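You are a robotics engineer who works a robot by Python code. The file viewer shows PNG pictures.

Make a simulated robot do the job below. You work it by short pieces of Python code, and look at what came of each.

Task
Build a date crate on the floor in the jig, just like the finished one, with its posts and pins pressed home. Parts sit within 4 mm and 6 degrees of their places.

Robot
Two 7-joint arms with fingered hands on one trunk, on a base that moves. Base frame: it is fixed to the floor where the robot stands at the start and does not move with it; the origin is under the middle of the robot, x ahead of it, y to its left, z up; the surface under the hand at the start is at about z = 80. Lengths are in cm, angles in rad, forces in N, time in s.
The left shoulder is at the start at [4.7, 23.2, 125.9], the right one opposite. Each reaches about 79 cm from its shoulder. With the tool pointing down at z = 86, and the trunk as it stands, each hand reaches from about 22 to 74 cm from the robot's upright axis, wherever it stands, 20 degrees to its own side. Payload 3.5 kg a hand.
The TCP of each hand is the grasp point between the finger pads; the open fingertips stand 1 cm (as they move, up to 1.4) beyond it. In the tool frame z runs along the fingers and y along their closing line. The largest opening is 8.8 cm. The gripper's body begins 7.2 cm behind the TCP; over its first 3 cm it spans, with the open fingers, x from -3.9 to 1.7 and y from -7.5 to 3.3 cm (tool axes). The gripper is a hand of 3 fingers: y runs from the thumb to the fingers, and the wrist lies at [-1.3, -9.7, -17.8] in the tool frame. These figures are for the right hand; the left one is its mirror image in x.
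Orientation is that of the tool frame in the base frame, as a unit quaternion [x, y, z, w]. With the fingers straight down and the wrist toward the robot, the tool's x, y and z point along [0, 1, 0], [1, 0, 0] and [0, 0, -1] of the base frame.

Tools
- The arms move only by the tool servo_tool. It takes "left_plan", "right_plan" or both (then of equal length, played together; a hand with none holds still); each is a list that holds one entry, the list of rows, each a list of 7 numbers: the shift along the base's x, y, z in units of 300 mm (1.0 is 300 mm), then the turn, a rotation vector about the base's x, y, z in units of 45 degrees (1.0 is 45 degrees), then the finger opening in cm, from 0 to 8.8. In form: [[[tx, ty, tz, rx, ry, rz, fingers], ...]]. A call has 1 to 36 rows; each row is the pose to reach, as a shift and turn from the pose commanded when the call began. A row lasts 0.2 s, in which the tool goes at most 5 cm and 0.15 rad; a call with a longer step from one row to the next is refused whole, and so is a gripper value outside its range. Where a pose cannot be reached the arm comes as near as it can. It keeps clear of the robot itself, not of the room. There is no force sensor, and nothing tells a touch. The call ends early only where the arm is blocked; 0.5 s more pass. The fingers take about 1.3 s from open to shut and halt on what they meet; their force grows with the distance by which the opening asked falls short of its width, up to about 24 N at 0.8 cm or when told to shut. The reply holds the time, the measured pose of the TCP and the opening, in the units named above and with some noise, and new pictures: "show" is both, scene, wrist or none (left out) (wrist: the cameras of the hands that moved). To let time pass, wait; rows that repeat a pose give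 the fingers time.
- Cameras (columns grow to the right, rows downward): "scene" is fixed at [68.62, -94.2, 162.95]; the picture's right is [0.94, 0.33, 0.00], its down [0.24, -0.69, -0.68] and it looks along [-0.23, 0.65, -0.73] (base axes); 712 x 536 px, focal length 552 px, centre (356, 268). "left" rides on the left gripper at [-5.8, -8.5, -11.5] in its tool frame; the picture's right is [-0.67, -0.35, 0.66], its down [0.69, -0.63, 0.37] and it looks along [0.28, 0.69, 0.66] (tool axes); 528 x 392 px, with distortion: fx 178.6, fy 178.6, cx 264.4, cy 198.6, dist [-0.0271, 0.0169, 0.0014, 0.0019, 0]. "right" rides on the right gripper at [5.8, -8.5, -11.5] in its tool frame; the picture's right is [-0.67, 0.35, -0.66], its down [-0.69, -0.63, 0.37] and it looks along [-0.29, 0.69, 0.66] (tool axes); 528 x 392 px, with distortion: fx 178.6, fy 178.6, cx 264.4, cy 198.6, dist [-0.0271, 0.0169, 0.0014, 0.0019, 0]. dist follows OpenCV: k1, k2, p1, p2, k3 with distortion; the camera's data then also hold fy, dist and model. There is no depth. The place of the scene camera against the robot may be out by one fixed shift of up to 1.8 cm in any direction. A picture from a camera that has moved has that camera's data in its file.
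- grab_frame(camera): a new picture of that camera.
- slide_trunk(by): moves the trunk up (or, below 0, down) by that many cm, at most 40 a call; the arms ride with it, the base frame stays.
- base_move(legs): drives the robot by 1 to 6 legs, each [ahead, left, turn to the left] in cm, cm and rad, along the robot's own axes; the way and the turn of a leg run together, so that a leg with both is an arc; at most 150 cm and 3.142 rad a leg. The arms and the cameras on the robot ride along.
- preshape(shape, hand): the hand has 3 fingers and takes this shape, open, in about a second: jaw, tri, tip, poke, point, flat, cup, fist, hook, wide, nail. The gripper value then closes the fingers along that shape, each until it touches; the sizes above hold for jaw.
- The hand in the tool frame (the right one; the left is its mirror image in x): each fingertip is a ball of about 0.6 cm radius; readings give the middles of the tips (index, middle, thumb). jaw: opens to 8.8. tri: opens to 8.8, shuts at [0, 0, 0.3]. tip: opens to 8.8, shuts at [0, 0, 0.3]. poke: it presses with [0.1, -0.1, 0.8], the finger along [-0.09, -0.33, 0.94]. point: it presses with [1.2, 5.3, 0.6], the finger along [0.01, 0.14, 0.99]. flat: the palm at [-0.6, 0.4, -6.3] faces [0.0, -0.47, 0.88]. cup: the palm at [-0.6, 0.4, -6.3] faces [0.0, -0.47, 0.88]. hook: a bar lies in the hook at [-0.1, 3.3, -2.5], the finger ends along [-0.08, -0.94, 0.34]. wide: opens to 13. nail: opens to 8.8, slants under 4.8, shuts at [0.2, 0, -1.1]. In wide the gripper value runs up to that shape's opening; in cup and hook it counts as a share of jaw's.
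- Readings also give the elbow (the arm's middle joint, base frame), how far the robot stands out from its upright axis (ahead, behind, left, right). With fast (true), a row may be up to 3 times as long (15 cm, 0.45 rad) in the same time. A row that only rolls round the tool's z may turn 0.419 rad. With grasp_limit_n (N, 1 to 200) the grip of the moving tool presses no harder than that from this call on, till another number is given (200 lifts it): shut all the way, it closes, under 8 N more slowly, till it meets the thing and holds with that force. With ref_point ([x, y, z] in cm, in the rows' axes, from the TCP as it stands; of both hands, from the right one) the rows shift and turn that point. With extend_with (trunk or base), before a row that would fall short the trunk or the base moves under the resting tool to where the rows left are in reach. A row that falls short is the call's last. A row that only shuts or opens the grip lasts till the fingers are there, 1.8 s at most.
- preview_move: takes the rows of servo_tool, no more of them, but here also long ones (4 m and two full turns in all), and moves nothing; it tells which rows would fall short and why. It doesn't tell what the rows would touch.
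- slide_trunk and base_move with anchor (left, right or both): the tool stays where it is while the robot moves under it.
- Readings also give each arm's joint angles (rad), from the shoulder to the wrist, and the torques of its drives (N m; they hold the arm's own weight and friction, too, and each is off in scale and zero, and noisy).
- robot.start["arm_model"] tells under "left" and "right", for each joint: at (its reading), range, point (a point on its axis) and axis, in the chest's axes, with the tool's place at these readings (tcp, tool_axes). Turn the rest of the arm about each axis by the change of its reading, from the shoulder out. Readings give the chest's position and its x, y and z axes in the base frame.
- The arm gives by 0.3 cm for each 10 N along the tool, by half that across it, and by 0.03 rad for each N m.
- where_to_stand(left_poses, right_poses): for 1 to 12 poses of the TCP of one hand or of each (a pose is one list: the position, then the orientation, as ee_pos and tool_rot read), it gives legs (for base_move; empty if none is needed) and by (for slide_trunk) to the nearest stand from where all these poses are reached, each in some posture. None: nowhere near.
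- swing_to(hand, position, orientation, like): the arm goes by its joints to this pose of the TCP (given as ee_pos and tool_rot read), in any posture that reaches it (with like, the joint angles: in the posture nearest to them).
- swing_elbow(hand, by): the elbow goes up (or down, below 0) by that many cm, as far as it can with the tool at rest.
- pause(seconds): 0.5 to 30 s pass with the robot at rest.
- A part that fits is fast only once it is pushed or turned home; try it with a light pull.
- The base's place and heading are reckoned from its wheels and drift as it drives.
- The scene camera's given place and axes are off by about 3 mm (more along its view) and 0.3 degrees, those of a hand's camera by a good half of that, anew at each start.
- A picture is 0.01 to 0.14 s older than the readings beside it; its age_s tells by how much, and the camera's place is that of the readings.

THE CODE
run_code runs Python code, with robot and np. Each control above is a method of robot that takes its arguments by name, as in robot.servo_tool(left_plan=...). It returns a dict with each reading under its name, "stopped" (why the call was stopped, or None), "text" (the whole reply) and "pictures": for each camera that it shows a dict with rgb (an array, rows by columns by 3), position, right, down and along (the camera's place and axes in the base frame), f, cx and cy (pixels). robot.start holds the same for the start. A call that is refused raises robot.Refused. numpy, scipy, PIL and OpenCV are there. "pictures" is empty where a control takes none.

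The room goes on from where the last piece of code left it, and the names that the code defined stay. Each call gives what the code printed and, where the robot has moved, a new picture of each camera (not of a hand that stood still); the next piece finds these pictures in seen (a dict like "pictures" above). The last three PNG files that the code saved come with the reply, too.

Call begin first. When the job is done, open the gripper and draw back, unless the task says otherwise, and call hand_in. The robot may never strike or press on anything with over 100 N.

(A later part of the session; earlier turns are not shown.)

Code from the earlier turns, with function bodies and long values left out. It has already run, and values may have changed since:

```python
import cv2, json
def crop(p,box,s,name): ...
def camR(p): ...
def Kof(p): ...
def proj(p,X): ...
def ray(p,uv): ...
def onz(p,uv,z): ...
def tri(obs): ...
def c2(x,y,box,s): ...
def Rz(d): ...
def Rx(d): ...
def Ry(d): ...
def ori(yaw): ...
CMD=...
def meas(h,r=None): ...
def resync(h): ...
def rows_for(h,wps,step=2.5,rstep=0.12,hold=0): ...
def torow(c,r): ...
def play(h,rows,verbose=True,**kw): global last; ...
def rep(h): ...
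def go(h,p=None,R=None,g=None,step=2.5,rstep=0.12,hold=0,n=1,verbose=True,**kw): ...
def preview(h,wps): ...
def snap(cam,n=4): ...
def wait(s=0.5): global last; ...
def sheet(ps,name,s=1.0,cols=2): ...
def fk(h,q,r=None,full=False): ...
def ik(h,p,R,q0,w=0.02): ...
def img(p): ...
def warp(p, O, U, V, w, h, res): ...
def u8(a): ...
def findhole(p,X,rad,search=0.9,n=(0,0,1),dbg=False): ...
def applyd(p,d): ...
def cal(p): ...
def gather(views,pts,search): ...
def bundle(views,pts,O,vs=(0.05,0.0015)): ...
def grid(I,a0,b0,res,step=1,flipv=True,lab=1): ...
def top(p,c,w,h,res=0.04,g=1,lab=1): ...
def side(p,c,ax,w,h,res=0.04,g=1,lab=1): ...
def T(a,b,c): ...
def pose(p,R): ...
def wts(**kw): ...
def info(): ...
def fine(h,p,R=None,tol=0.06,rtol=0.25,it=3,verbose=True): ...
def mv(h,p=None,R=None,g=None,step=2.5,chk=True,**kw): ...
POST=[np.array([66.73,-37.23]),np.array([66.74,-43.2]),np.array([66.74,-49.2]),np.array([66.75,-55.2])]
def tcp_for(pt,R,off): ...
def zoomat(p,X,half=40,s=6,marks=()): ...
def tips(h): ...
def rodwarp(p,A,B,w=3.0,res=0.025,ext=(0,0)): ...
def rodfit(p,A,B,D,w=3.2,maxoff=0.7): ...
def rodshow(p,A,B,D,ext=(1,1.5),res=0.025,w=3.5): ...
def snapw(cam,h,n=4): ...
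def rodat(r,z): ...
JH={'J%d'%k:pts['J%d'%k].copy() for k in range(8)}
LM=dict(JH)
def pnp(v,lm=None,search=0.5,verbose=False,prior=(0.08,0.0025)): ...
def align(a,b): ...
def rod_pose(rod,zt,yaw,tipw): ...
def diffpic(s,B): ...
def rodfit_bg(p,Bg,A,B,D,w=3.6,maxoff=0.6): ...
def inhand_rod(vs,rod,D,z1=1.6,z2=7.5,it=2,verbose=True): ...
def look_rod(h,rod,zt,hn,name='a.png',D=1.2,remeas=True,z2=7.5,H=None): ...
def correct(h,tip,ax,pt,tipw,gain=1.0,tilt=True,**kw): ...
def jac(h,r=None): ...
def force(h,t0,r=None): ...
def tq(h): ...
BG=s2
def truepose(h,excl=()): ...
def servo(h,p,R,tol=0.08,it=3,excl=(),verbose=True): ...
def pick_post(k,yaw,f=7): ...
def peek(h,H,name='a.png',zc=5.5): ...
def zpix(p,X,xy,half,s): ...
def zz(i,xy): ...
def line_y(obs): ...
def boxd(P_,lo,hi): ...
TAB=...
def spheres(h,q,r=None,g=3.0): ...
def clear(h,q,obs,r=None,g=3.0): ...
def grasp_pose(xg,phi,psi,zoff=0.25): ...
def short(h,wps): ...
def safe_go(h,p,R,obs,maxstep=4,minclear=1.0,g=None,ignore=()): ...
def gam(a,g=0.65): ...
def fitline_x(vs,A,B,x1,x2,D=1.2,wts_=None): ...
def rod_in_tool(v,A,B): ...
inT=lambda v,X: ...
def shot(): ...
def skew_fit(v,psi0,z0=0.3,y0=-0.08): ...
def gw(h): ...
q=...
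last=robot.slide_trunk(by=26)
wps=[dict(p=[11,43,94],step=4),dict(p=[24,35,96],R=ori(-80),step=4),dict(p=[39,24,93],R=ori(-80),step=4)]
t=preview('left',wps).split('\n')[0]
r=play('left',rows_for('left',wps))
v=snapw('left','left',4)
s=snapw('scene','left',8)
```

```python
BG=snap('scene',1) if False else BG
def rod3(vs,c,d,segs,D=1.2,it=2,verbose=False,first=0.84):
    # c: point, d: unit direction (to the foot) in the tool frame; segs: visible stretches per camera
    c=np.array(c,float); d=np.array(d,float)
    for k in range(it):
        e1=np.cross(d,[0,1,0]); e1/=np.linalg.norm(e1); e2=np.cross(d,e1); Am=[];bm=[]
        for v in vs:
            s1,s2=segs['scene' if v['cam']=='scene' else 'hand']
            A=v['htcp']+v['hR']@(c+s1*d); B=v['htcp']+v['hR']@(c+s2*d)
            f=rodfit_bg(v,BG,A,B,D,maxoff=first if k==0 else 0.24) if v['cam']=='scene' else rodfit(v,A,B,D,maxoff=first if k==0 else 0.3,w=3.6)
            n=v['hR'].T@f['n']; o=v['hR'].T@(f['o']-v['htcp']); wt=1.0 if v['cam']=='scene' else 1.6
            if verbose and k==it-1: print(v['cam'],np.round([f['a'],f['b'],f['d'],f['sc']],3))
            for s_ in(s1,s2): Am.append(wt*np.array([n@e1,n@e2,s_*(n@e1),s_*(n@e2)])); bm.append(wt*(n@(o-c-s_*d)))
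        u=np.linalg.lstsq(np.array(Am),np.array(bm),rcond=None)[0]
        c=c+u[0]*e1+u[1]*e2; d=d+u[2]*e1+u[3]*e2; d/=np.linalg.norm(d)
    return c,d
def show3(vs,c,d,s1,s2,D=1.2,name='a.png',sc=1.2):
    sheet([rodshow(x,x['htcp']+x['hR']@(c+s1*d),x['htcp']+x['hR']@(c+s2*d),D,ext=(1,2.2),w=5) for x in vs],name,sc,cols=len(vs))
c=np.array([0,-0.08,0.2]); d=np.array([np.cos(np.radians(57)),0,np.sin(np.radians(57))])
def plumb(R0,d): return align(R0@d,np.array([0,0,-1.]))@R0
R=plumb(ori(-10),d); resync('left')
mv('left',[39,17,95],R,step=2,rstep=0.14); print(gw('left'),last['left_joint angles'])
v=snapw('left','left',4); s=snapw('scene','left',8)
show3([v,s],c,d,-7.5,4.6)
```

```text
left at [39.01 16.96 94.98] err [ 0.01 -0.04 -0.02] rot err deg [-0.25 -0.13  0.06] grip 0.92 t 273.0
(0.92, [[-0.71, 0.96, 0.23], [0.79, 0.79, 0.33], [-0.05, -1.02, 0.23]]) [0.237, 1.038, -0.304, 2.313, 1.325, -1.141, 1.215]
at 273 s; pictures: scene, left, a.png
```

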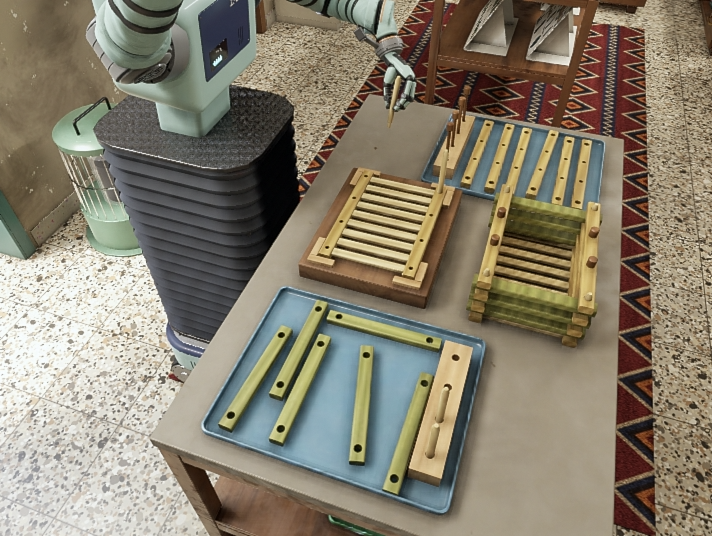

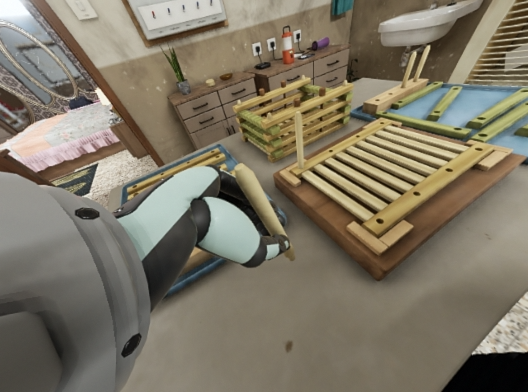

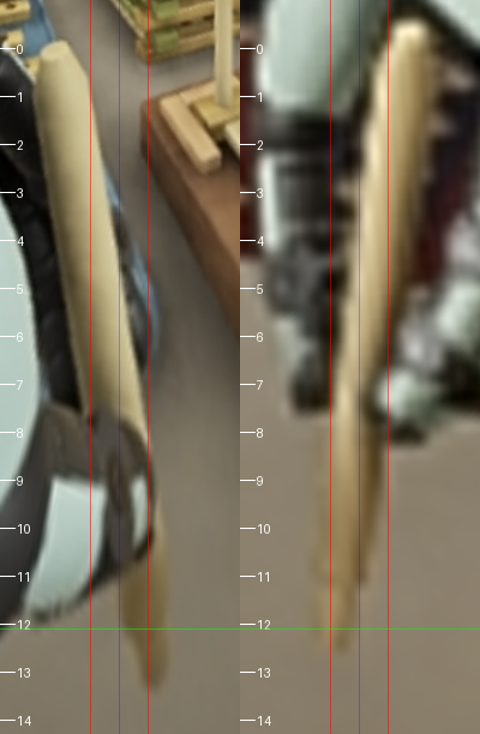

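```python
def show2uv(x,A,B,xy,sc,ext=(1,2.2),w=5,res=0.025):
    I,X,U,V,pc=rodwarp(x,A,B,w,res,ext); return pc,proj(pc,X[int(xy[1]/sc),int(xy[0]/sc)])
AB=lambda x:(x['htcp']+x['hR']@(c-7.5*d),x['htcp']+x['hR']@(c+4.6*d))
Tt=tri([show2uv(v,*AB(v),(52,50),1.2),show2uv(s,*AB(s),(411-240,32),1.2)]); Tb=tri([show2uv(v,*AB(v),(155,672),1.2),show2uv(s,*AB(s),(335-240,640),1.2)])
a_,b_=inT(v,Tt[0]),inT(v,Tb[0]); print(Tt,Tb,a_,b_,np.linalg.norm(a_-b_))
d=(b_-a_)/np.linalg.norm(b_-a_); c=a_+d*(0.25-a_[2])/d[2]; print(c,d,np.degrees(np.arcsin(d[2])))
SEG={'hand':(-6.3,-1.0),'scene':(1.0,3.4)}
show3([v,s],c,d,-(c-a_)@d,(b_-c)@d)
```

```text
(array([ 39.67,  18.15, 102.12]), [array([-0., -0.]), array([-0.,  0.])]) (array([38.41, 16.38, 90.13]), [array([-1. , -0.6]), array([-0.5,  0.1])]) [-2.84  0.47 -6.68] [ 2.09 -0.51  4.42] 12.182828910126092
[ 0.24 -0.14  0.25] [ 0.4  -0.08  0.91] 65.63553821915345
at 273 s; pictures: a.png
```

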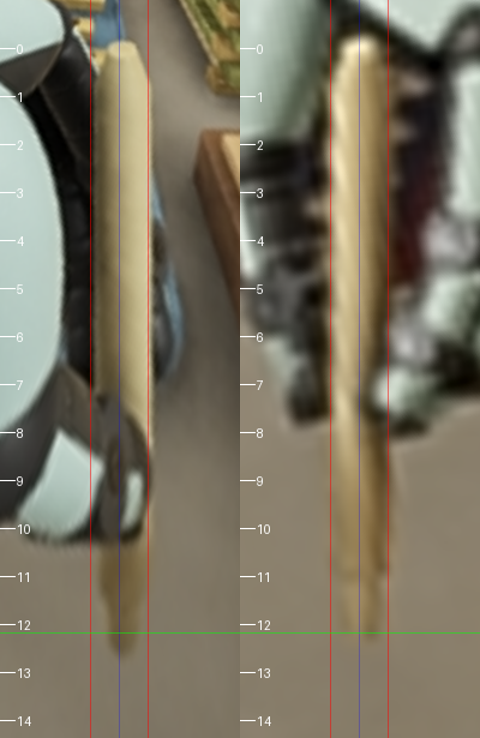

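```python
def rod3(vs,c,d,segs,D=1.2,it=2,verbose=False,first=0.8,bg=False):
    c=np.array(c,float); d=np.array(d,float)
    for k in range(it):
        e1=np.cross(d,[0,1,0]); e1/=np.linalg.norm(e1); e2=np.cross(d,e1); Am=[];bm=[]
        for v in vs:
            s1,s2=segs['scene' if v['cam']=='scene' else 'hand']
            A=v['htcp']+v['hR']@(c+s1*d); B=v['htcp']+v['hR']@(c+s2*d)
            f=rodfit_bg(v,BG,A,B,D,maxoff=first if k==0 else 0.24) if (v['cam']=='scene' and bg) else rodfit(v,A,B,D,maxoff=first if k==0 else 0.3,w=3.6)
            n=v['hR'].T@f['n']; o=v['hR'].T@(f['o']-v['htcp']); wt=1.0 if v['cam']=='scene' else 1.6
            if verbose and k==it-1: print(v['cam'],np.round([f['a'],f['b'],f['d'],f['sc']],3))
            for s_ in(s1,s2): Am.append(wt*np.array([n@e1,n@e2,s_*(n@e1),s_*(n@e2)])); bm.append(wt*(n@(o-c-s_*d)))
        u=np.linalg.lstsq(np.array(Am),np.array(bm),rcond=None)[0]
        c=c+u[0]*e1+u[1]*e2; d=d+u[2]*e1+u[3]*e2; d/=np.linalg.norm(d)
    return c,d
SEG={'hand':(-6.3,-0.8),'scene':(-6.0,3.0)}
c,d=rod3([v,s],c,d,SEG,first=0.3,verbose=True); print(c,d); ST=4.55
H=JH['J0']
def look3(h,c,d,st,hn,first=0.6,H=None,D=1.2,s1=-7.5,bg=False):
    H=JH[hn] if H is None else H
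    v=snapw(h,h); s=snapw('scene',h,8)
    pt,Rt,q=pnp(v,{k:x for k,x in LM.items() if k!=hn}); s['htcp'],s['hR']=pt,Rt
    c,d=rod3([v,s],c,d,SEG,first=first,D=D,bg=bg); tip=pt+Rt@(c+st*d); ax=Rt@d
    print('dp',pt-v['tcp'],'c',c,'d',d,'tip-hole',tip-H,'tilt',np.degrees(ax[:2]),gw(h))
    show3([v,s],c,d,s1,st,D); return c,d,tip,ax,pt,Rt
LM['J0']=JH['J0']
R=plumb(ori(-15),d); p=H+[0,0,2.0]-R@(c+ST*d); resync('left')
mv('left',p+[0,3,3],R,step=2); mv('left',p,R,step=1.5,hold=5)
c,d,tip,ax,pt,Rt=look3('left',c,d,ST,'J0')
go('left',hold=8,verbose=False)
c,d,tip,ax,pt,Rt=look3('left',c,d,ST,'J0')
```

```text
left [-0.    0.    1.23  0.84]
scene [-0.   -0.    1.23  0.52]
[ 0.19 -0.17  0.27] [ 0.4  -0.08  0.91]
left at [37.79  5.33 95.65] err [ 0.12 -0.   -0.01] rot err deg [-0.01  0.1   0.01] grip 0.91 t 274.8
left at [37.4   2.2  92.57] err [-0.27 -0.13 -0.09] rot err deg [-0.01  0.1   0.01] grip 0.91 t 276.4
dp [-0.13 -0.05 -0.01] c [0.15 0.11 0.31] d [ 0.33 -0.07  0.94] tip-hole [-0.19 -0.68  1.92] tilt [-0.72 -4.64] (0.91, [[-0.75, 0.77, 0.16], [0.71, 0.66, 0.31], [-0.05, -1.02, 0.23]])
dp [-0.12 -0.05 -0.01] c [0.15 0.12 0.31] d [ 0.33 -0.09  0.94] tip-hole [-0.28 -0.66  1.92] tilt [-2.03 -4.5 ] (0.92, [[-0.76, 0.86, 0.21], [0.71, 0.66, 0.31], [0.04, -0.86, 0.25]])
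at 278 s; pictures: scene, left, a.png
```

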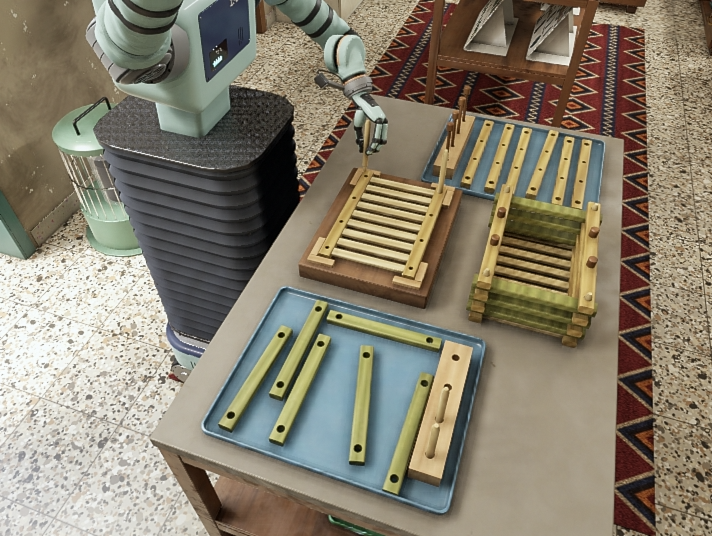

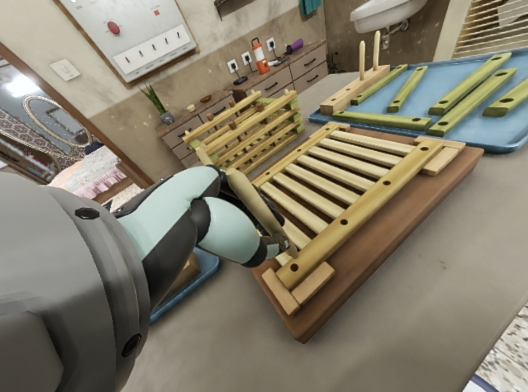

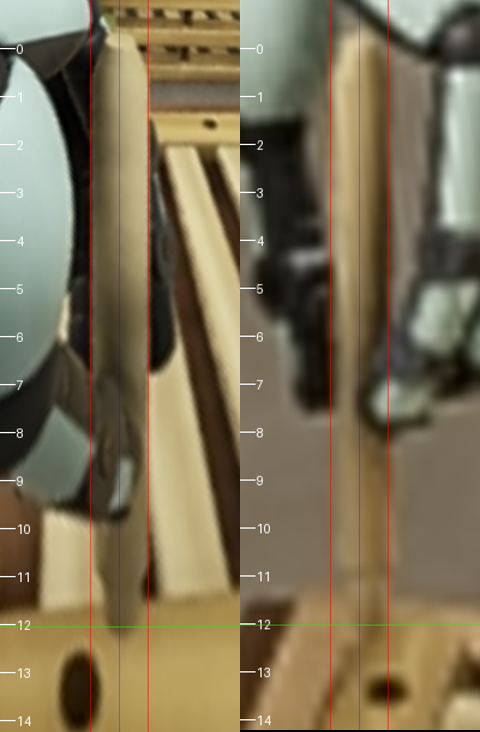

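```python
def offs_fit(v,A,B,D,maxoff,bg):
    # sideways offset only, of a short stretch
    res=0.025; I,X,U,V,pc=rodwarp(v,A,B,3.6,res); h,wd=I.shape[:2]; c0=(wd-1)/2
    J=cv2.GaussianBlur(np.log(np.maximum(I,1)+15),(0,0),1.5); F=np.stack([J[...,0]+J[...,1]-2*J[...,2],0.35*J.sum(2),J[...,0]-J[...,1]],2)
    Gx=np.sqrt(np.sqrt((np.gradient(F,axis=1)**2).sum(2))+1e-6).mean(0); g=np.arange(-maxoff,maxoff,0.01); xs=np.arange(wd)
    sc=np.max([np.interp(c0+(g-dd/2)/res,xs,Gx)+np.interp(c0+(g+dd/2)/res,xs,Gx) for dd in(D,D+.05,D+.1)],0); a=g[np.argmax(sc)]
    M=(np.array(A)+B)/2+U*a; n=np.cross(M-pc['position'],V); return n/np.linalg.norm(n),pc['position'],a
def rod3(vs,c,d,segs,D=1.2,it=3,verbose=False,first=0.6,bg=False):
    c=np.array(c,float); d=np.array(d,float)
    for k in range(it):
        e1=np.cross(d,[0,1,0]); e1/=np.linalg.norm(e1); e2=np.cross(d,e1); Am=[];bm=[]
        for v in vs:
            for s1,s2 in segs['scene' if v['cam']=='scene' else 'hand']:
                n,o,a=offs_fit(v,v['htcp']+v['hR']@(c+s1*d),v['htcp']+v['hR']@(c+s2*d),D,first if k==0 else 0.3,bg); s_=(s1+s2)/2
                n=v['hR'].T@n; o=v['hR'].T@(o-v['htcp']); wt=1.0 if v['cam']=='scene' else 1.6
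                if verbose and k==it-1: print(v['cam'],s_,round(a,2))
                Am.append(wt*np.array([n@e1,n@e2,s_*(n@e1),s_*(n@e2)])); bm.append(wt*(n@(o-c-s_*d)))
        u=np.linalg.lstsq(np.array(Am),np.array(bm),rcond=None)[0]
        c=c+u[0]*e1+u[1]*e2; d=d+u[2]*e1+u[3]*e2; d/=np.linalg.norm(d)
    return c,d
SEG={'hand':[(-6.3,-4.5),(-3,-1.0)],'scene':[(-6.3,-4.2),(1.3,3.1)]}
c,d,tip,ax,pt,Rt=look3('left',c,d,ST,'J0')
correct('left',tip,ax,pt,H+[0,0,0.6])
c,d,tip,ax,pt,Rt=look3('left',c,d,ST,'J0',first=0.4)
```

```text
dp [-0.12 -0.05 -0.01] c [0.14 0.14 0.32] d [ 0.32 -0.09  0.94] tip-hole [-0.25 -0.71  1.93] tilt [-1.94 -4.85] (0.92, [[-0.76, 0.86, 0.21], [0.71, 0.66, 0.31], [0.04, -0.86, 0.25]])
left at [37.88  2.67 91.39] err [0.13 0.04 0.05] rot err deg [0.2  0.03 0.01] grip 0.92 t 279.4
dp [-0.06 -0.08  0.15] c [ 0.06 -0.23  0.31] d [ 0.33 -0.02  0.94] tip-hole [0.39 0.12 0.89] tilt [ 3.89 -0.49] (0.92, [[-0.71, 0.89, 0.3], [0.71, 0.66, 0.31], [0.04, -0.86, 0.25]])
at 279 s; pictures: scene, left, a.png
```

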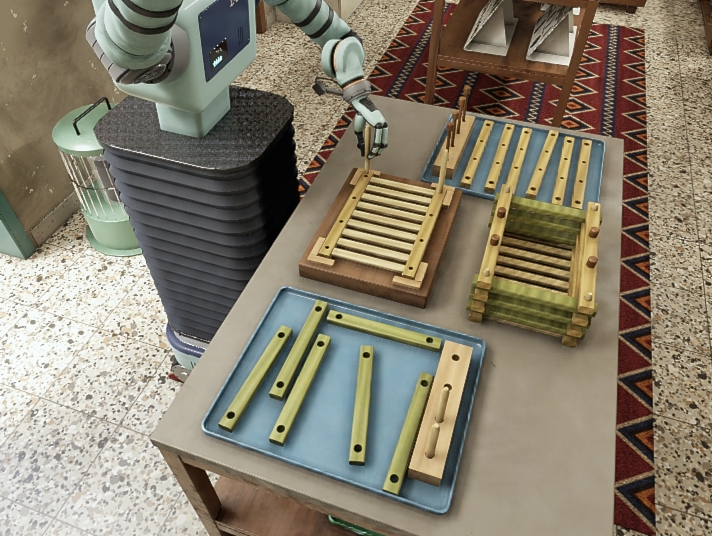

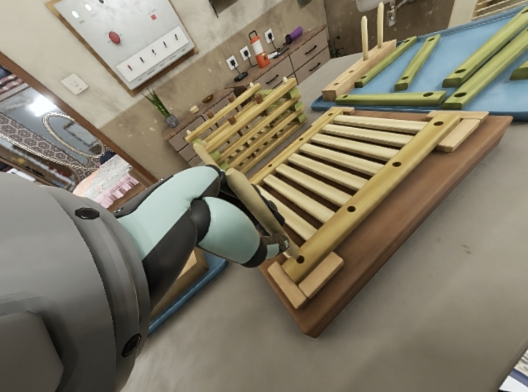

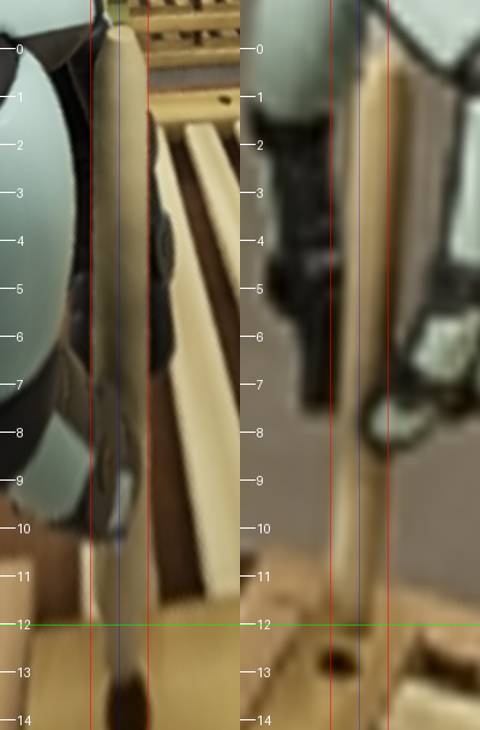

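```python
def peek(h,hn,name='a.png',H=None,top_=11.5,D=1.2,sc=1.3):
    H=JH[hn] if H is None else H
    v=snap(h,5); s=snap('scene',10)
    pt,Rt,q=pnp(v,{k:x for k,x in LM.items() if k!=hn})
    Hm=v['tcp']+v['R']@Rt.T@(H-pt); up=v['R']@Rt.T@np.array([0,0,1.])
    ims=[rodshow(v,Hm+up*top_,Hm,D,ext=(1.5,1.5),w=5),rodshow(s,H+[0,0,top_],H,D,ext=(1.5,1.5),w=5)]
    sheet(ims,name,sc)
    Uw=rodwarp(v,Hm+up*top_,Hm)[2]; Us=rodwarp(s,H+[0,0,top_],H)[2]; print('U hand',Uw,'U scene',Us,'px/cm',40*sc,'centres',100*sc,300*sc,gw(h))
    return np.array([Uw[:2],Us[:2]])
go('left',CMD['left']['p']+[-0.27,0.07,-0.45],step=0.25,hold=1)
UU=peek('left','J0')
```

```text
left at [37.5   2.89 90.85] err [ 0.02  0.19 -0.04] rot err deg [0.2  0.03 0.01] grip 0.92 t 280.3
U hand [-0.13 -0.99  0.  ] U scene [0.95 0.31 0.  ] px/cm 52.0 centres 130.0 390.0 (0.92, [[-0.71, 0.89, 0.3], [0.71, 0.66, 0.31], [0.04, -0.86, 0.25]])
at 280 s; pictures: scene, left, a.png
```

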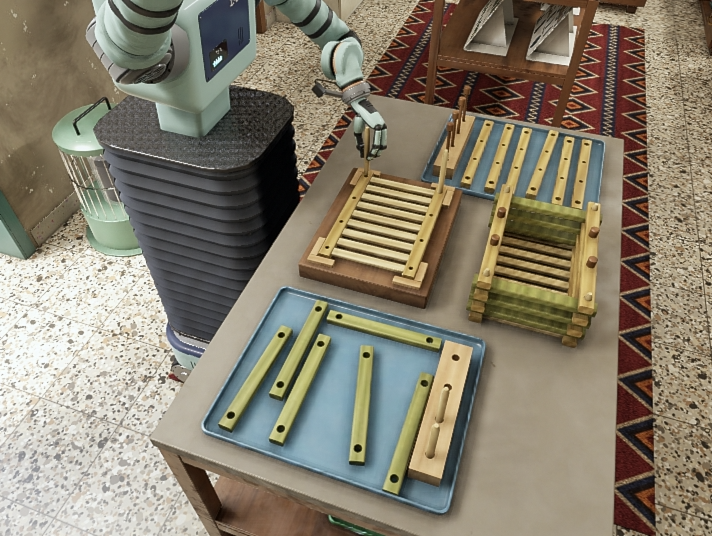

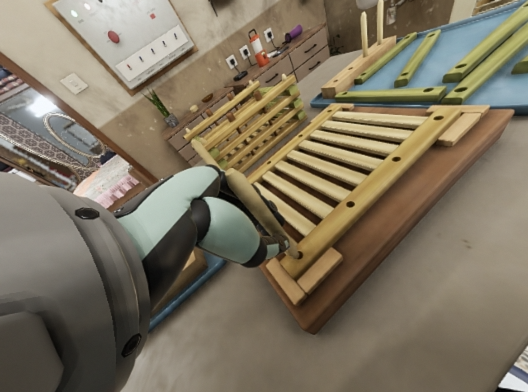

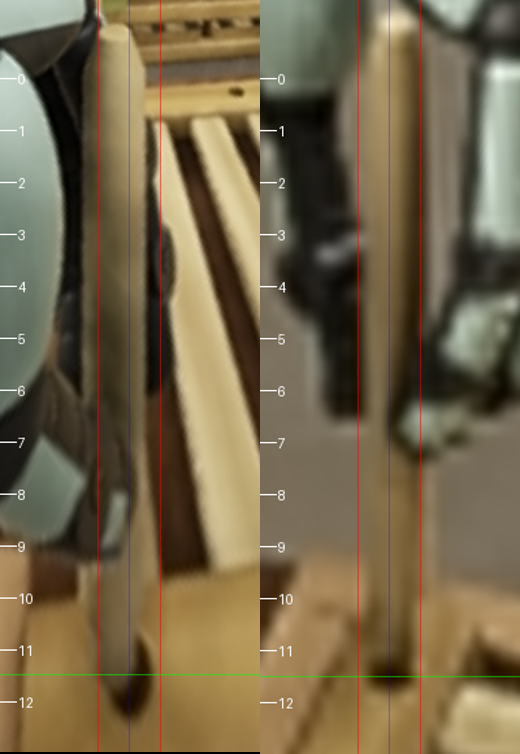

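```python
go('left',CMD['left']['p']+[-0.07,-0.21,-0.1],step=0.25,hold=1)
UU=peek('left','J0')
```

```text
left at [37.43  2.61 90.77] err [ 0.02  0.12 -0.02] rot err deg [0.2  0.03 0.01] grip 0.92 t 280.9
U hand [-0.1 -1.  -0. ] U scene [0.95 0.31 0.  ] px/cm 52.0 centres 130.0 390.0 (0.92, [[-0.71, 0.89, 0.3], [0.71, 0.66, 0.31], [0.04, -0.86, 0.25]])
at 281 s; pictures: scene, a.png
```

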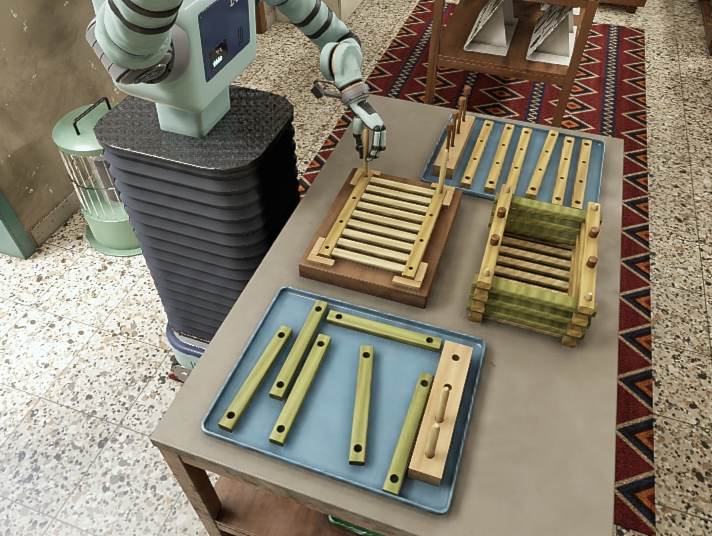

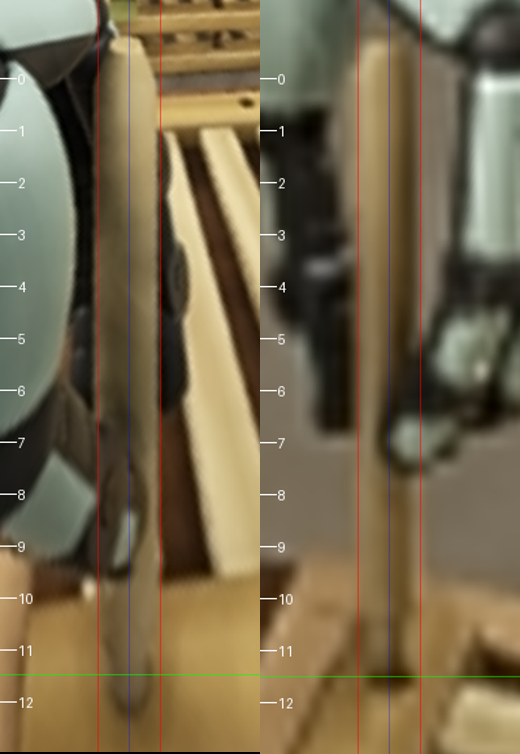

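```python
t0=tq('left')
def push(h,steps,dz,fmax,t0,verbose=True):
    for k in range(steps):
        go(h,CMD[h]['p']+[0,0,-dz],step=0.2,verbose=False); F=force(h,t0)
        if verbose: print(round(CMD[h]['p'][2],2),meas(h)[0],'F',F,last[h+'_grip_width'])
        if F[2]>fmax or last['stopped']: return True
    return False
push('left',4,0.4,4,t0)
UU=peek('left','J0')
```

```text
90.39 [37.37  2.56 90.19] F [-0.27 -0.49  0.37] 0.92
89.99 [37.38  2.62 90.04] F [ 0.15 -0.2   0.93] 0.92
89.59 [37.38  2.61 89.58] F [ 0.83 -0.26  0.08] 0.92
89.19 [37.51  2.56 89.28] F [ 2.62 -2.22  1.59] 0.95
U hand [-0.09 -1.    0.  ] U scene [0.95 0.31 0.  ] px/cm 52.0 centres 130.0 390.0 (0.95, [[-0.69, 0.88, 0.33], [0.71, 0.79, 0.29], [-0.02, -0.94, 0.17]])
at 284 s; pictures: scene, left, a.png
```

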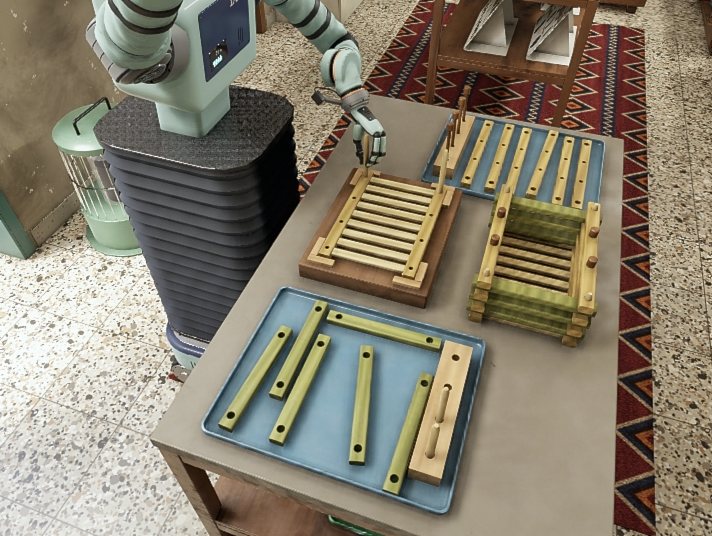

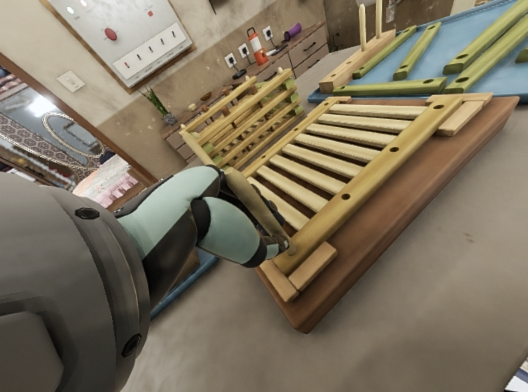

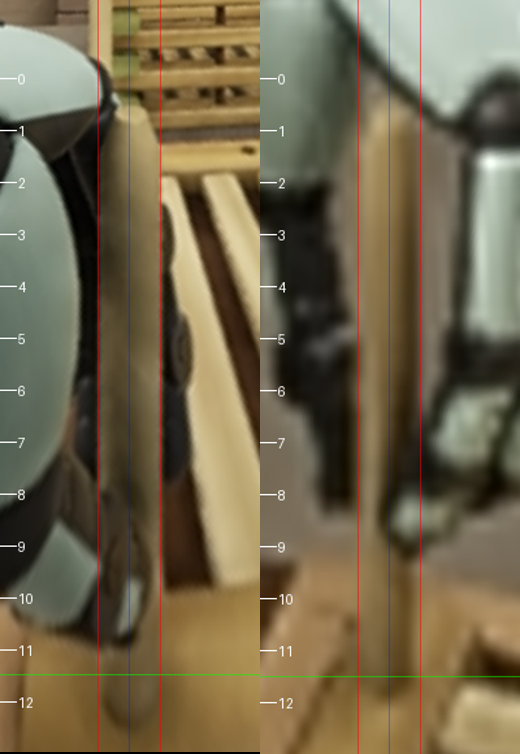

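```python
go('left',g=0.2,grasp_limit_n=12,verbose=False); print(gw('left'))
push('left',3,0.25,9,t0)
go('left',CMD['left']['p']+[0,0,0.25],verbose=False)
go('left',g=4.5,n=4); pt,Rt=meas('left')
# withdraw sideways (away from the post) and up
go('left',CMD['left']['p']+[0,2.5,1.0],step=0.8); go('left',CMD['left']['p']+[0,5,10],step=2)
mv('left',[40,12,106],ori(-40)); wait(0.5)
UU=peek('left','J0')
```

```text
(0.87, [[-0.69, 0.88, 0.33], [0.78, 0.75, 0.25], [-0.02, -0.83, 0.16]])
88.94 [37.46  2.58 89.18] F [-1.44 -0.11  7.73] 0.84
88.69 [37.42  2.53 89.07] F [-1.25  2.92 10.76] 0.85
left at [37.41  2.57 88.92] err [-0.    0.08 -0.02] rot err deg [0.36 0.01 0.01] grip 4.33 t 288.7
left at [37.4   5.11 90.12] err [-0.01  0.12  0.18] rot err deg [ 0.19  0.02 -0.08] grip 4.32 t 289.9
left at [37.49 10.07 99.94] err [ 0.08  0.08 -0.  ] rot err deg [ 0.26 -0.07 -0.07] grip 4.32 t 291.6
left at [ 39.95  12.06 105.99] err [-0.05  0.06 -0.01] rot err deg [ 0.16  0.2  -0.2 ] grip 4.32 t 293.0
U hand [-0.82 -0.57  0.  ] U scene [0.95 0.31 0.  ] px/cm 52.0 centres 130.0 390.0 (4.32, [[-0.71, 2.88, 0.33], [0.86, 2.8, 0.3], [0.1, -2.92, 0.28]])
at 294 s; pictures: scene, left, a.png
```

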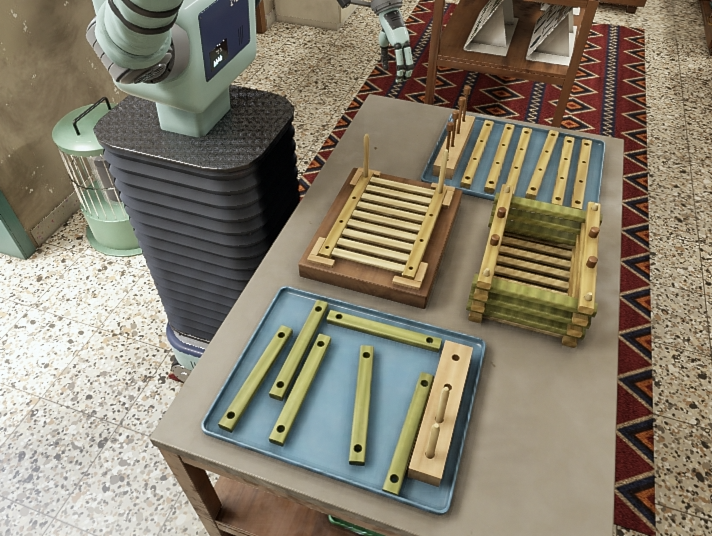

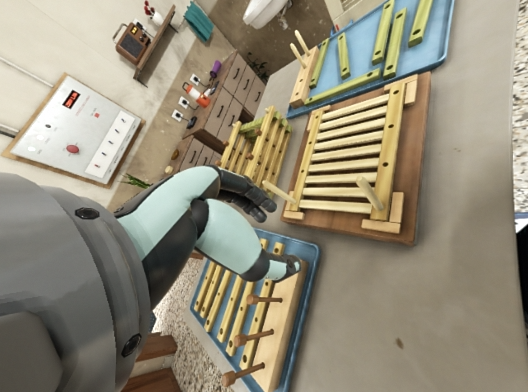

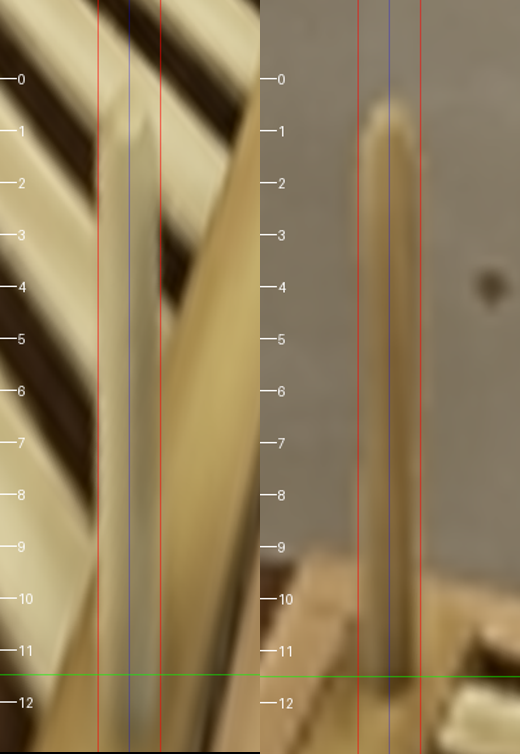

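```python
LM.pop('J0')
mv('left',[42,34,120],ori(-30),step=3.5)
resync('right'); mv('right',[54,-38,122],ori(10),step=3.5)
last=robot.slide_trunk(by=-9.5); resync('left'); resync('right'); info()
last=robot.preshape(shape='tri',hand='right'); CMD['right']['g']=8.8
def pick_post_a(k,yaw):
    R=ori(yaw); tgt=tcp_for([*POST[k],89.3],R,[0.0,0.05,0.3])
    resync('right'); mv('right',[tgt[0],tgt[1],104],R,g=3.6,step=3.5); mv('right',tgt+[0,0,5.5],R); servo('right',tgt+[0,0,5.5],R,tol=0.15,it=1)
    go('right',CMD['right']['p']+[0,0,-5.5],step=1.2,hold=1); servo('right',tgt,R)
    go('right',g=1.8,n=3,grasp_limit_n=5,verbose=False); print(gw('right')); go('right',g=0.35,grasp_limit_n=6,verbose=False); print(gw('right'))
pick_post_a(2,-20); info()
go('right',CMD['right']['p']+[0,0,1.3],step=0.5)
ims=[]
for k in range(4):
    v=snap('right',3); ims.append(zoomat(v,v['tcp']+[0,0,-1.5],40,5)); print(last['time_s'],gw('right'))
    if k<3: go('right',CMD['right']['p']+[0,0,0.3*(-1)**k],n=10,hold=10,verbose=False)
sheet(ims,'a.png',cols=4)
```

```text
left at [ 42.05  34.08 120.02] err [0.05 0.08 0.02] rot err deg [ 0.41 -0.03  0.  ] grip 4.32 t 296.1
right at [ 53.73 -38.09 121.47] err [-0.27 -0.09 -0.53] rot err deg [-0.13 -0.34 -0.02] grip 3.83 t 298.3
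chest [3.63, -0.03, 109.65] pitch 12.2 [-17.1, 28.4] base [-0.05, -0.06, 0.001] out [59.4, 23.1, 60.0, 57.1]
  left [41.68, 34.14, 110.52] [0.312, 1.716, 0.517, 2.018, 2.405, -1.674, 0.635] elbow [12.61, 53.35, 114.26]
  right [53.77, -37.93, 112.38] [1.368, 1.613, -0.593, 1.674, 2.135, -1.698, 0.822] elbow [20.58, -50.65, 116.31]
right at [ 66.64 -49.2  104.34] err [-0.05 -0.02  0.34] rot err deg [0.28 0.2  0.21] grip 3.79 t 302.7
right at [ 66.63 -49.32  95.32] err [-0.06 -0.14  0.22] rot err deg [0.12 0.23 0.21] grip 3.58 t 304.5
servo err [ 0.05  0.09 -0.  ] [ 0.59 -0.29 -0.31]
right at [ 66.67 -49.18  89.28] err [-0.1  -0.14 -0.04] rot err deg [ 0.63  0.08 -0.19] grip 3.58 t 306.6
servo err [0.16 0.21 0.11] [-0.03 -0.05  0.06]
(1.74, [[0.76, 1.56, 0.32], [-0.65, 1.54, 0.41], [0.03, -1.34, 0.28]])
(0.74, [[0.69, 0.92, 0.3], [-0.64, 0.94, 0.37], [-0.05, -0.95, 0.24]])
chest [3.75, -0.09, 109.62] pitch 12.3 [-17.1, 28.4] base [-0.05, -0.06, 0.001] out [70.7, 23.0, 60.0, 54.2]
  left [41.96, 34.08, 110.5] [0.312, 1.716, 0.513, 2.016, 2.405, -1.674, 0.634] elbow [12.63, 52.96, 114.07]
  right [66.74, -49.05, 89.56] [1.145, 1.213, -0.75, 1.11, 1.435, -1.232, 0.867] elbow [27.83, -47.29, 106.0]
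right at [ 66.81 -49.22  90.76] err [ 0.09 -0.09  0.13] rot err deg [-0.05 -0.04  0.  ] grip 0.65 t 312.6
312.6 (0.65, [[0.69, 0.92, 0.3], [-0.64, 0.94, 0.37], [-0.05, -0.95, 0.24]])
316.6 (0.64, [[0.68, 0.78, 0.33], [-0.64, 0.94, 0.37], [-0.05, -0.95, 0.24]])
320.7 (0.63, [[0.68, 0.78, 0.33], [-0.78, 0.96, 0.35], [-0.05, -0.95, 0.24]])
324.8 (0.63, [[0.68, 0.78, 0.33], [-0.78, 0.96, 0.35], [-0.05, -0.95, 0.24]])
at 325 s; pictures: scene, right, left, a.png
```

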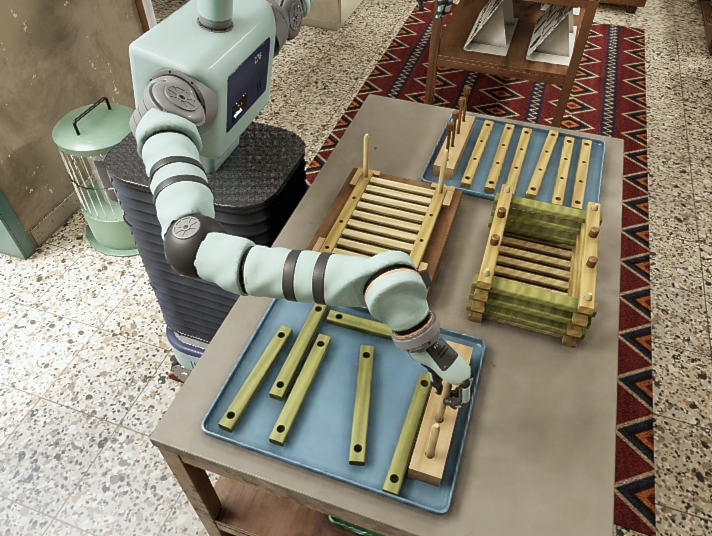

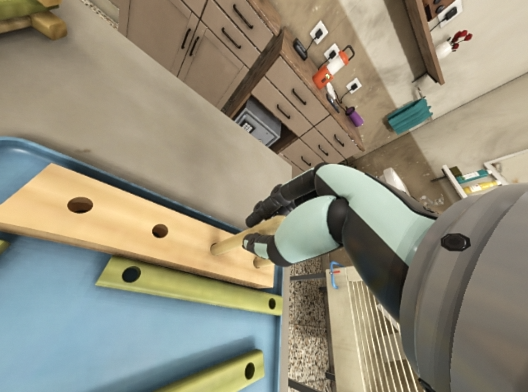

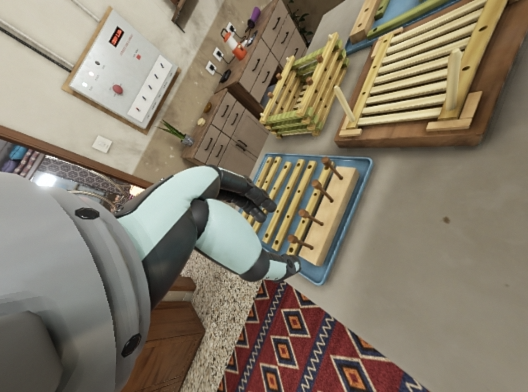

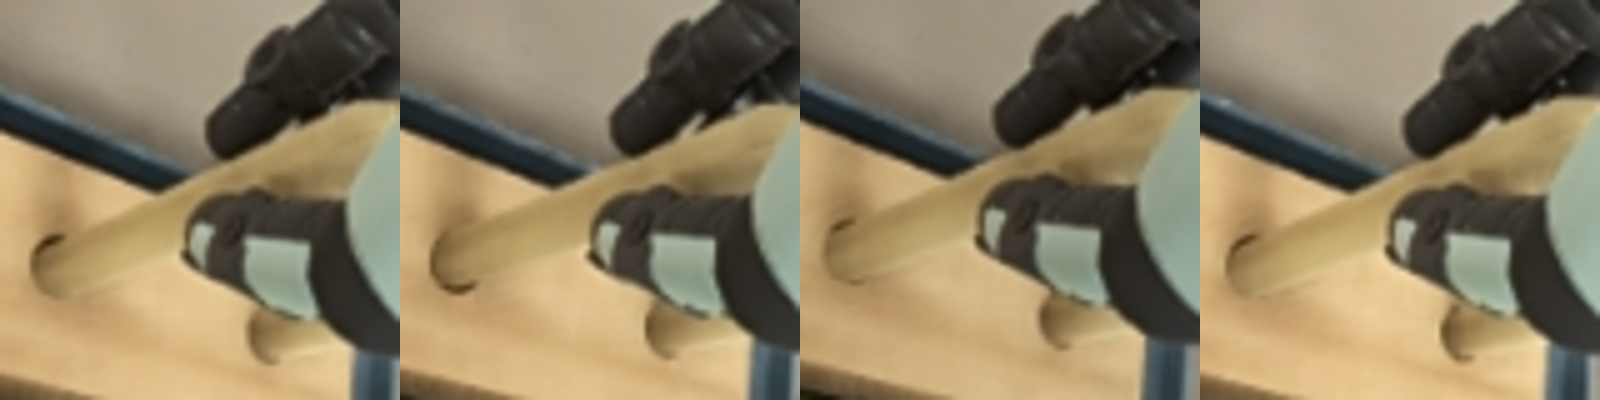

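```python
p0=CMD['right']['p'].copy(); go('right',p0+[0,0,3],step=0.8,verbose=False); go('right',p0+[0,0,12],step=1.5); print(gw('right'))
mv('right',[57,-47,101.5],ori(10)); vs=[snapw('right','right'),snapw('scene','right',8)]
rod=inhand_rod(vs,[0,0.05,0,0.05],1.2,z1=2.2,z2=7.2); print(gw('right')); ZT=9.0
sheet([rodshow(v,v['htcp']+v['hR']@rodat(rod,0),v['htcp']+v['hR']@rodat(rod,ZT),1.2,ext=(3.9,2)) for v in vs],'b.png',1.2,cols=2)
H=JH['J7']; p,R=rod_pose(rod,ZT,20,H+[0,0,1.2]); resync('right')
mv('right',p+[0,0,4],R,step=3); mv('right',p,R,step=1.5)
rod,tip,ax,pt,Rt=look_rod('right',rod,ZT,'J7',z2=7.2)
```

```text
right at [ 66.7  -49.21 103.03] err [-0.02 -0.08  0.1 ] rot err deg [-0.05 -0.04  0.  ] grip 0.55 t 327.9
(0.55, [[0.68, 0.78, 0.33], [-0.78, 0.96, 0.35], [0.0, -0.91, 0.18]])
right at [ 56.84 -47.07 101.66] err [-0.16 -0.07  0.16] rot err deg [ 0.32  0.03 -0.27] grip 0.6 t 329.9
right [-0.09  0.04  1.27  0.48] [0.84 0.54 0.01]
scene [ 0.   -0.01  1.2   7.86] [-0.07 -1.    0.  ]
rod [ 0.11  0.23 -0.05  0.25] res [ 0.  0. -0.  0.]
(0.6, [[0.68, 0.78, 0.33], [-0.78, 0.96, 0.35], [0.0, -0.91, 0.18]])
right at [ 54.64 -21.64  99.82] err [ 0.3   0.09 -0.12] rot err deg [-0.37  0.12  0.21] grip 0.6 t 332.7
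right at [ 54.61 -21.72  95.94] err [ 0.27  0.01 -0.  ] rot err deg [-0.37  0.12  0.21] grip 0.6 t 333.8
pnp dp [-0.05  0.1   0.08] rod [ 0.02  0.02  0.13 -0.11] tip-hole [-0.19  0.11  1.29] tilt deg [-1.56  1.05] tips [[0.68, 0.78, 0.33], [-0.78, 0.96, 0.35], [0.0, -0.91, 0.18]]
at 334 s; pictures: scene, right, b.png, a.png
```

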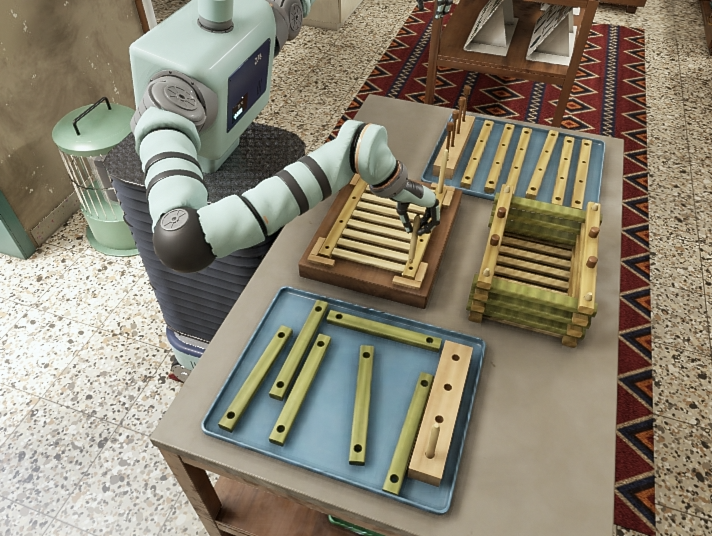

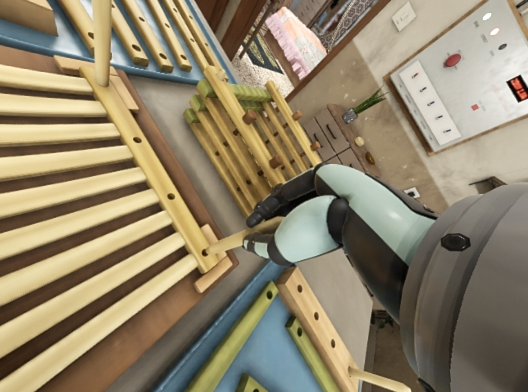

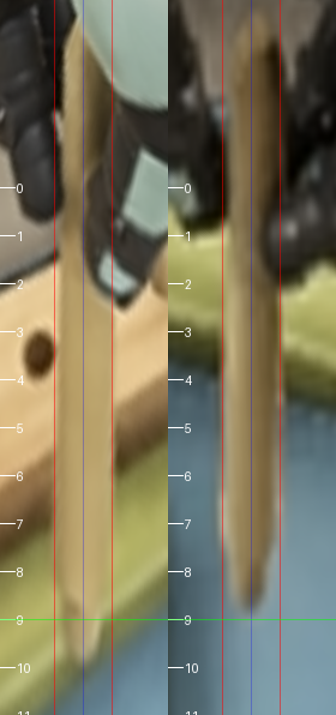

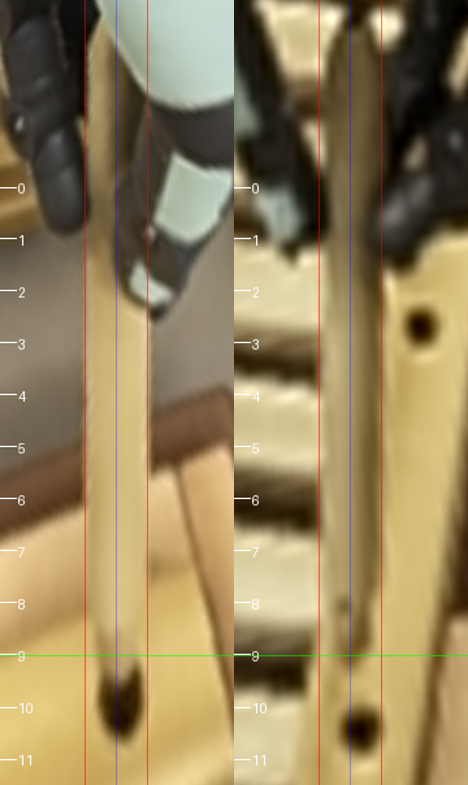

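```python
ZT=8.9; tip=pt+Rt@rodat(rod,ZT)
correct('right',tip+[0.05,-0.02,0],ax,pt,H+[0,0,0.35])
UU=peek('right','J7',top_=12.3)
```

```text
right at [ 54.35 -21.69  94.82] err [ 0.11 -0.04 -0.09] rot err deg [0.03 0.18 0.1 ] grip 0.54 t 334.8
U hand [-0.24 -0.97  0.  ] U scene [0.98 0.19 0.  ] px/cm 52.0 centres 130.0 390.0 (0.54, [[0.68, 0.78, 0.33], [-0.78, 0.96, 0.35], [-0.01, -0.81, 0.15]])
at 335 s; pictures: scene, right, a.png
```

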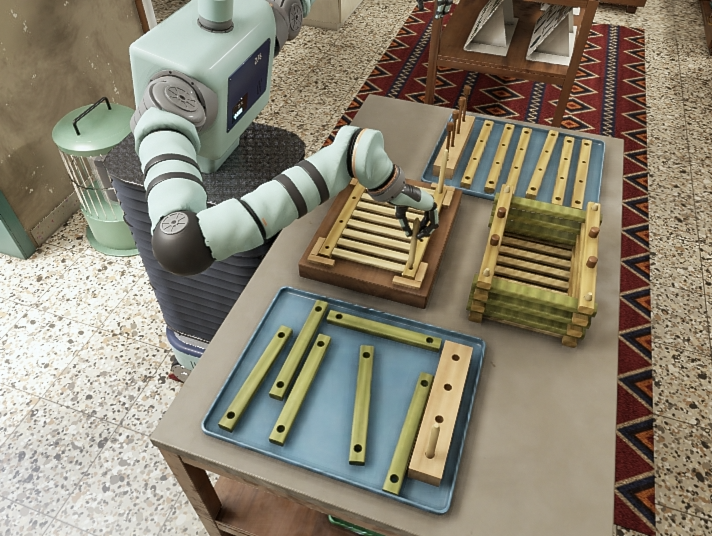

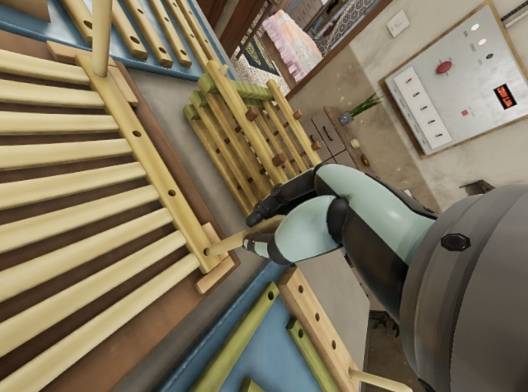

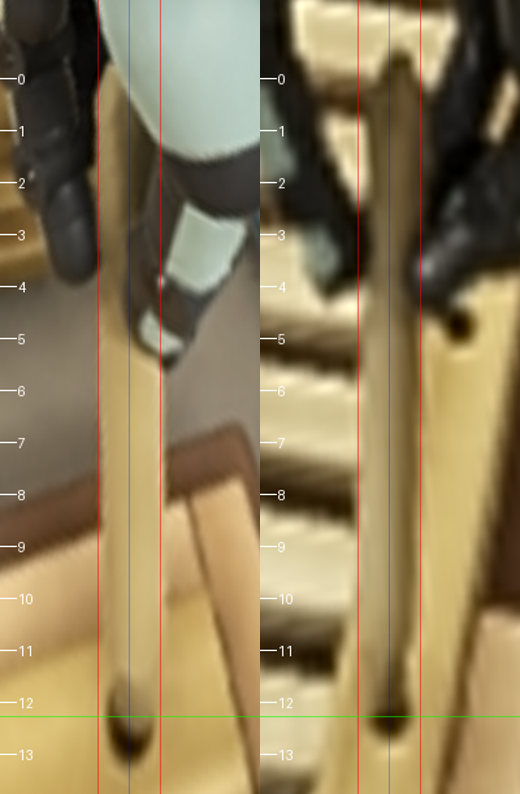

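```python
go('right',CMD['right']['p']+[0.07,0.07,-0.1],step=0.2,verbose=False); t0=tq('right')
push('right',4,0.4,3,t0)
UU=peek('right','J7',top_=12.3)
```

```text
94.41 [ 54.36 -21.73  94.41] F [ 1.06  0.47 -0.43] 0.54
94.01 [ 54.47 -21.59  93.92] F [ 1.54  0.33 -0.8 ] 0.54
93.61 [ 54.55 -21.56  93.64] F [ 1.71  0.43 -0.42] 0.54
93.21 [ 54.47 -21.49  93.14] F [2.08 0.52 0.32] 0.54
U hand [-0.26 -0.97  0.  ] U scene [0.98 0.19 0.  ] px/cm 52.0 centres 130.0 390.0 (0.54, [[0.68, 0.78, 0.33], [-0.78, 0.96, 0.35], [-0.01, -0.81, 0.15]])
at 338 s; pictures: scene, right, a.png
```

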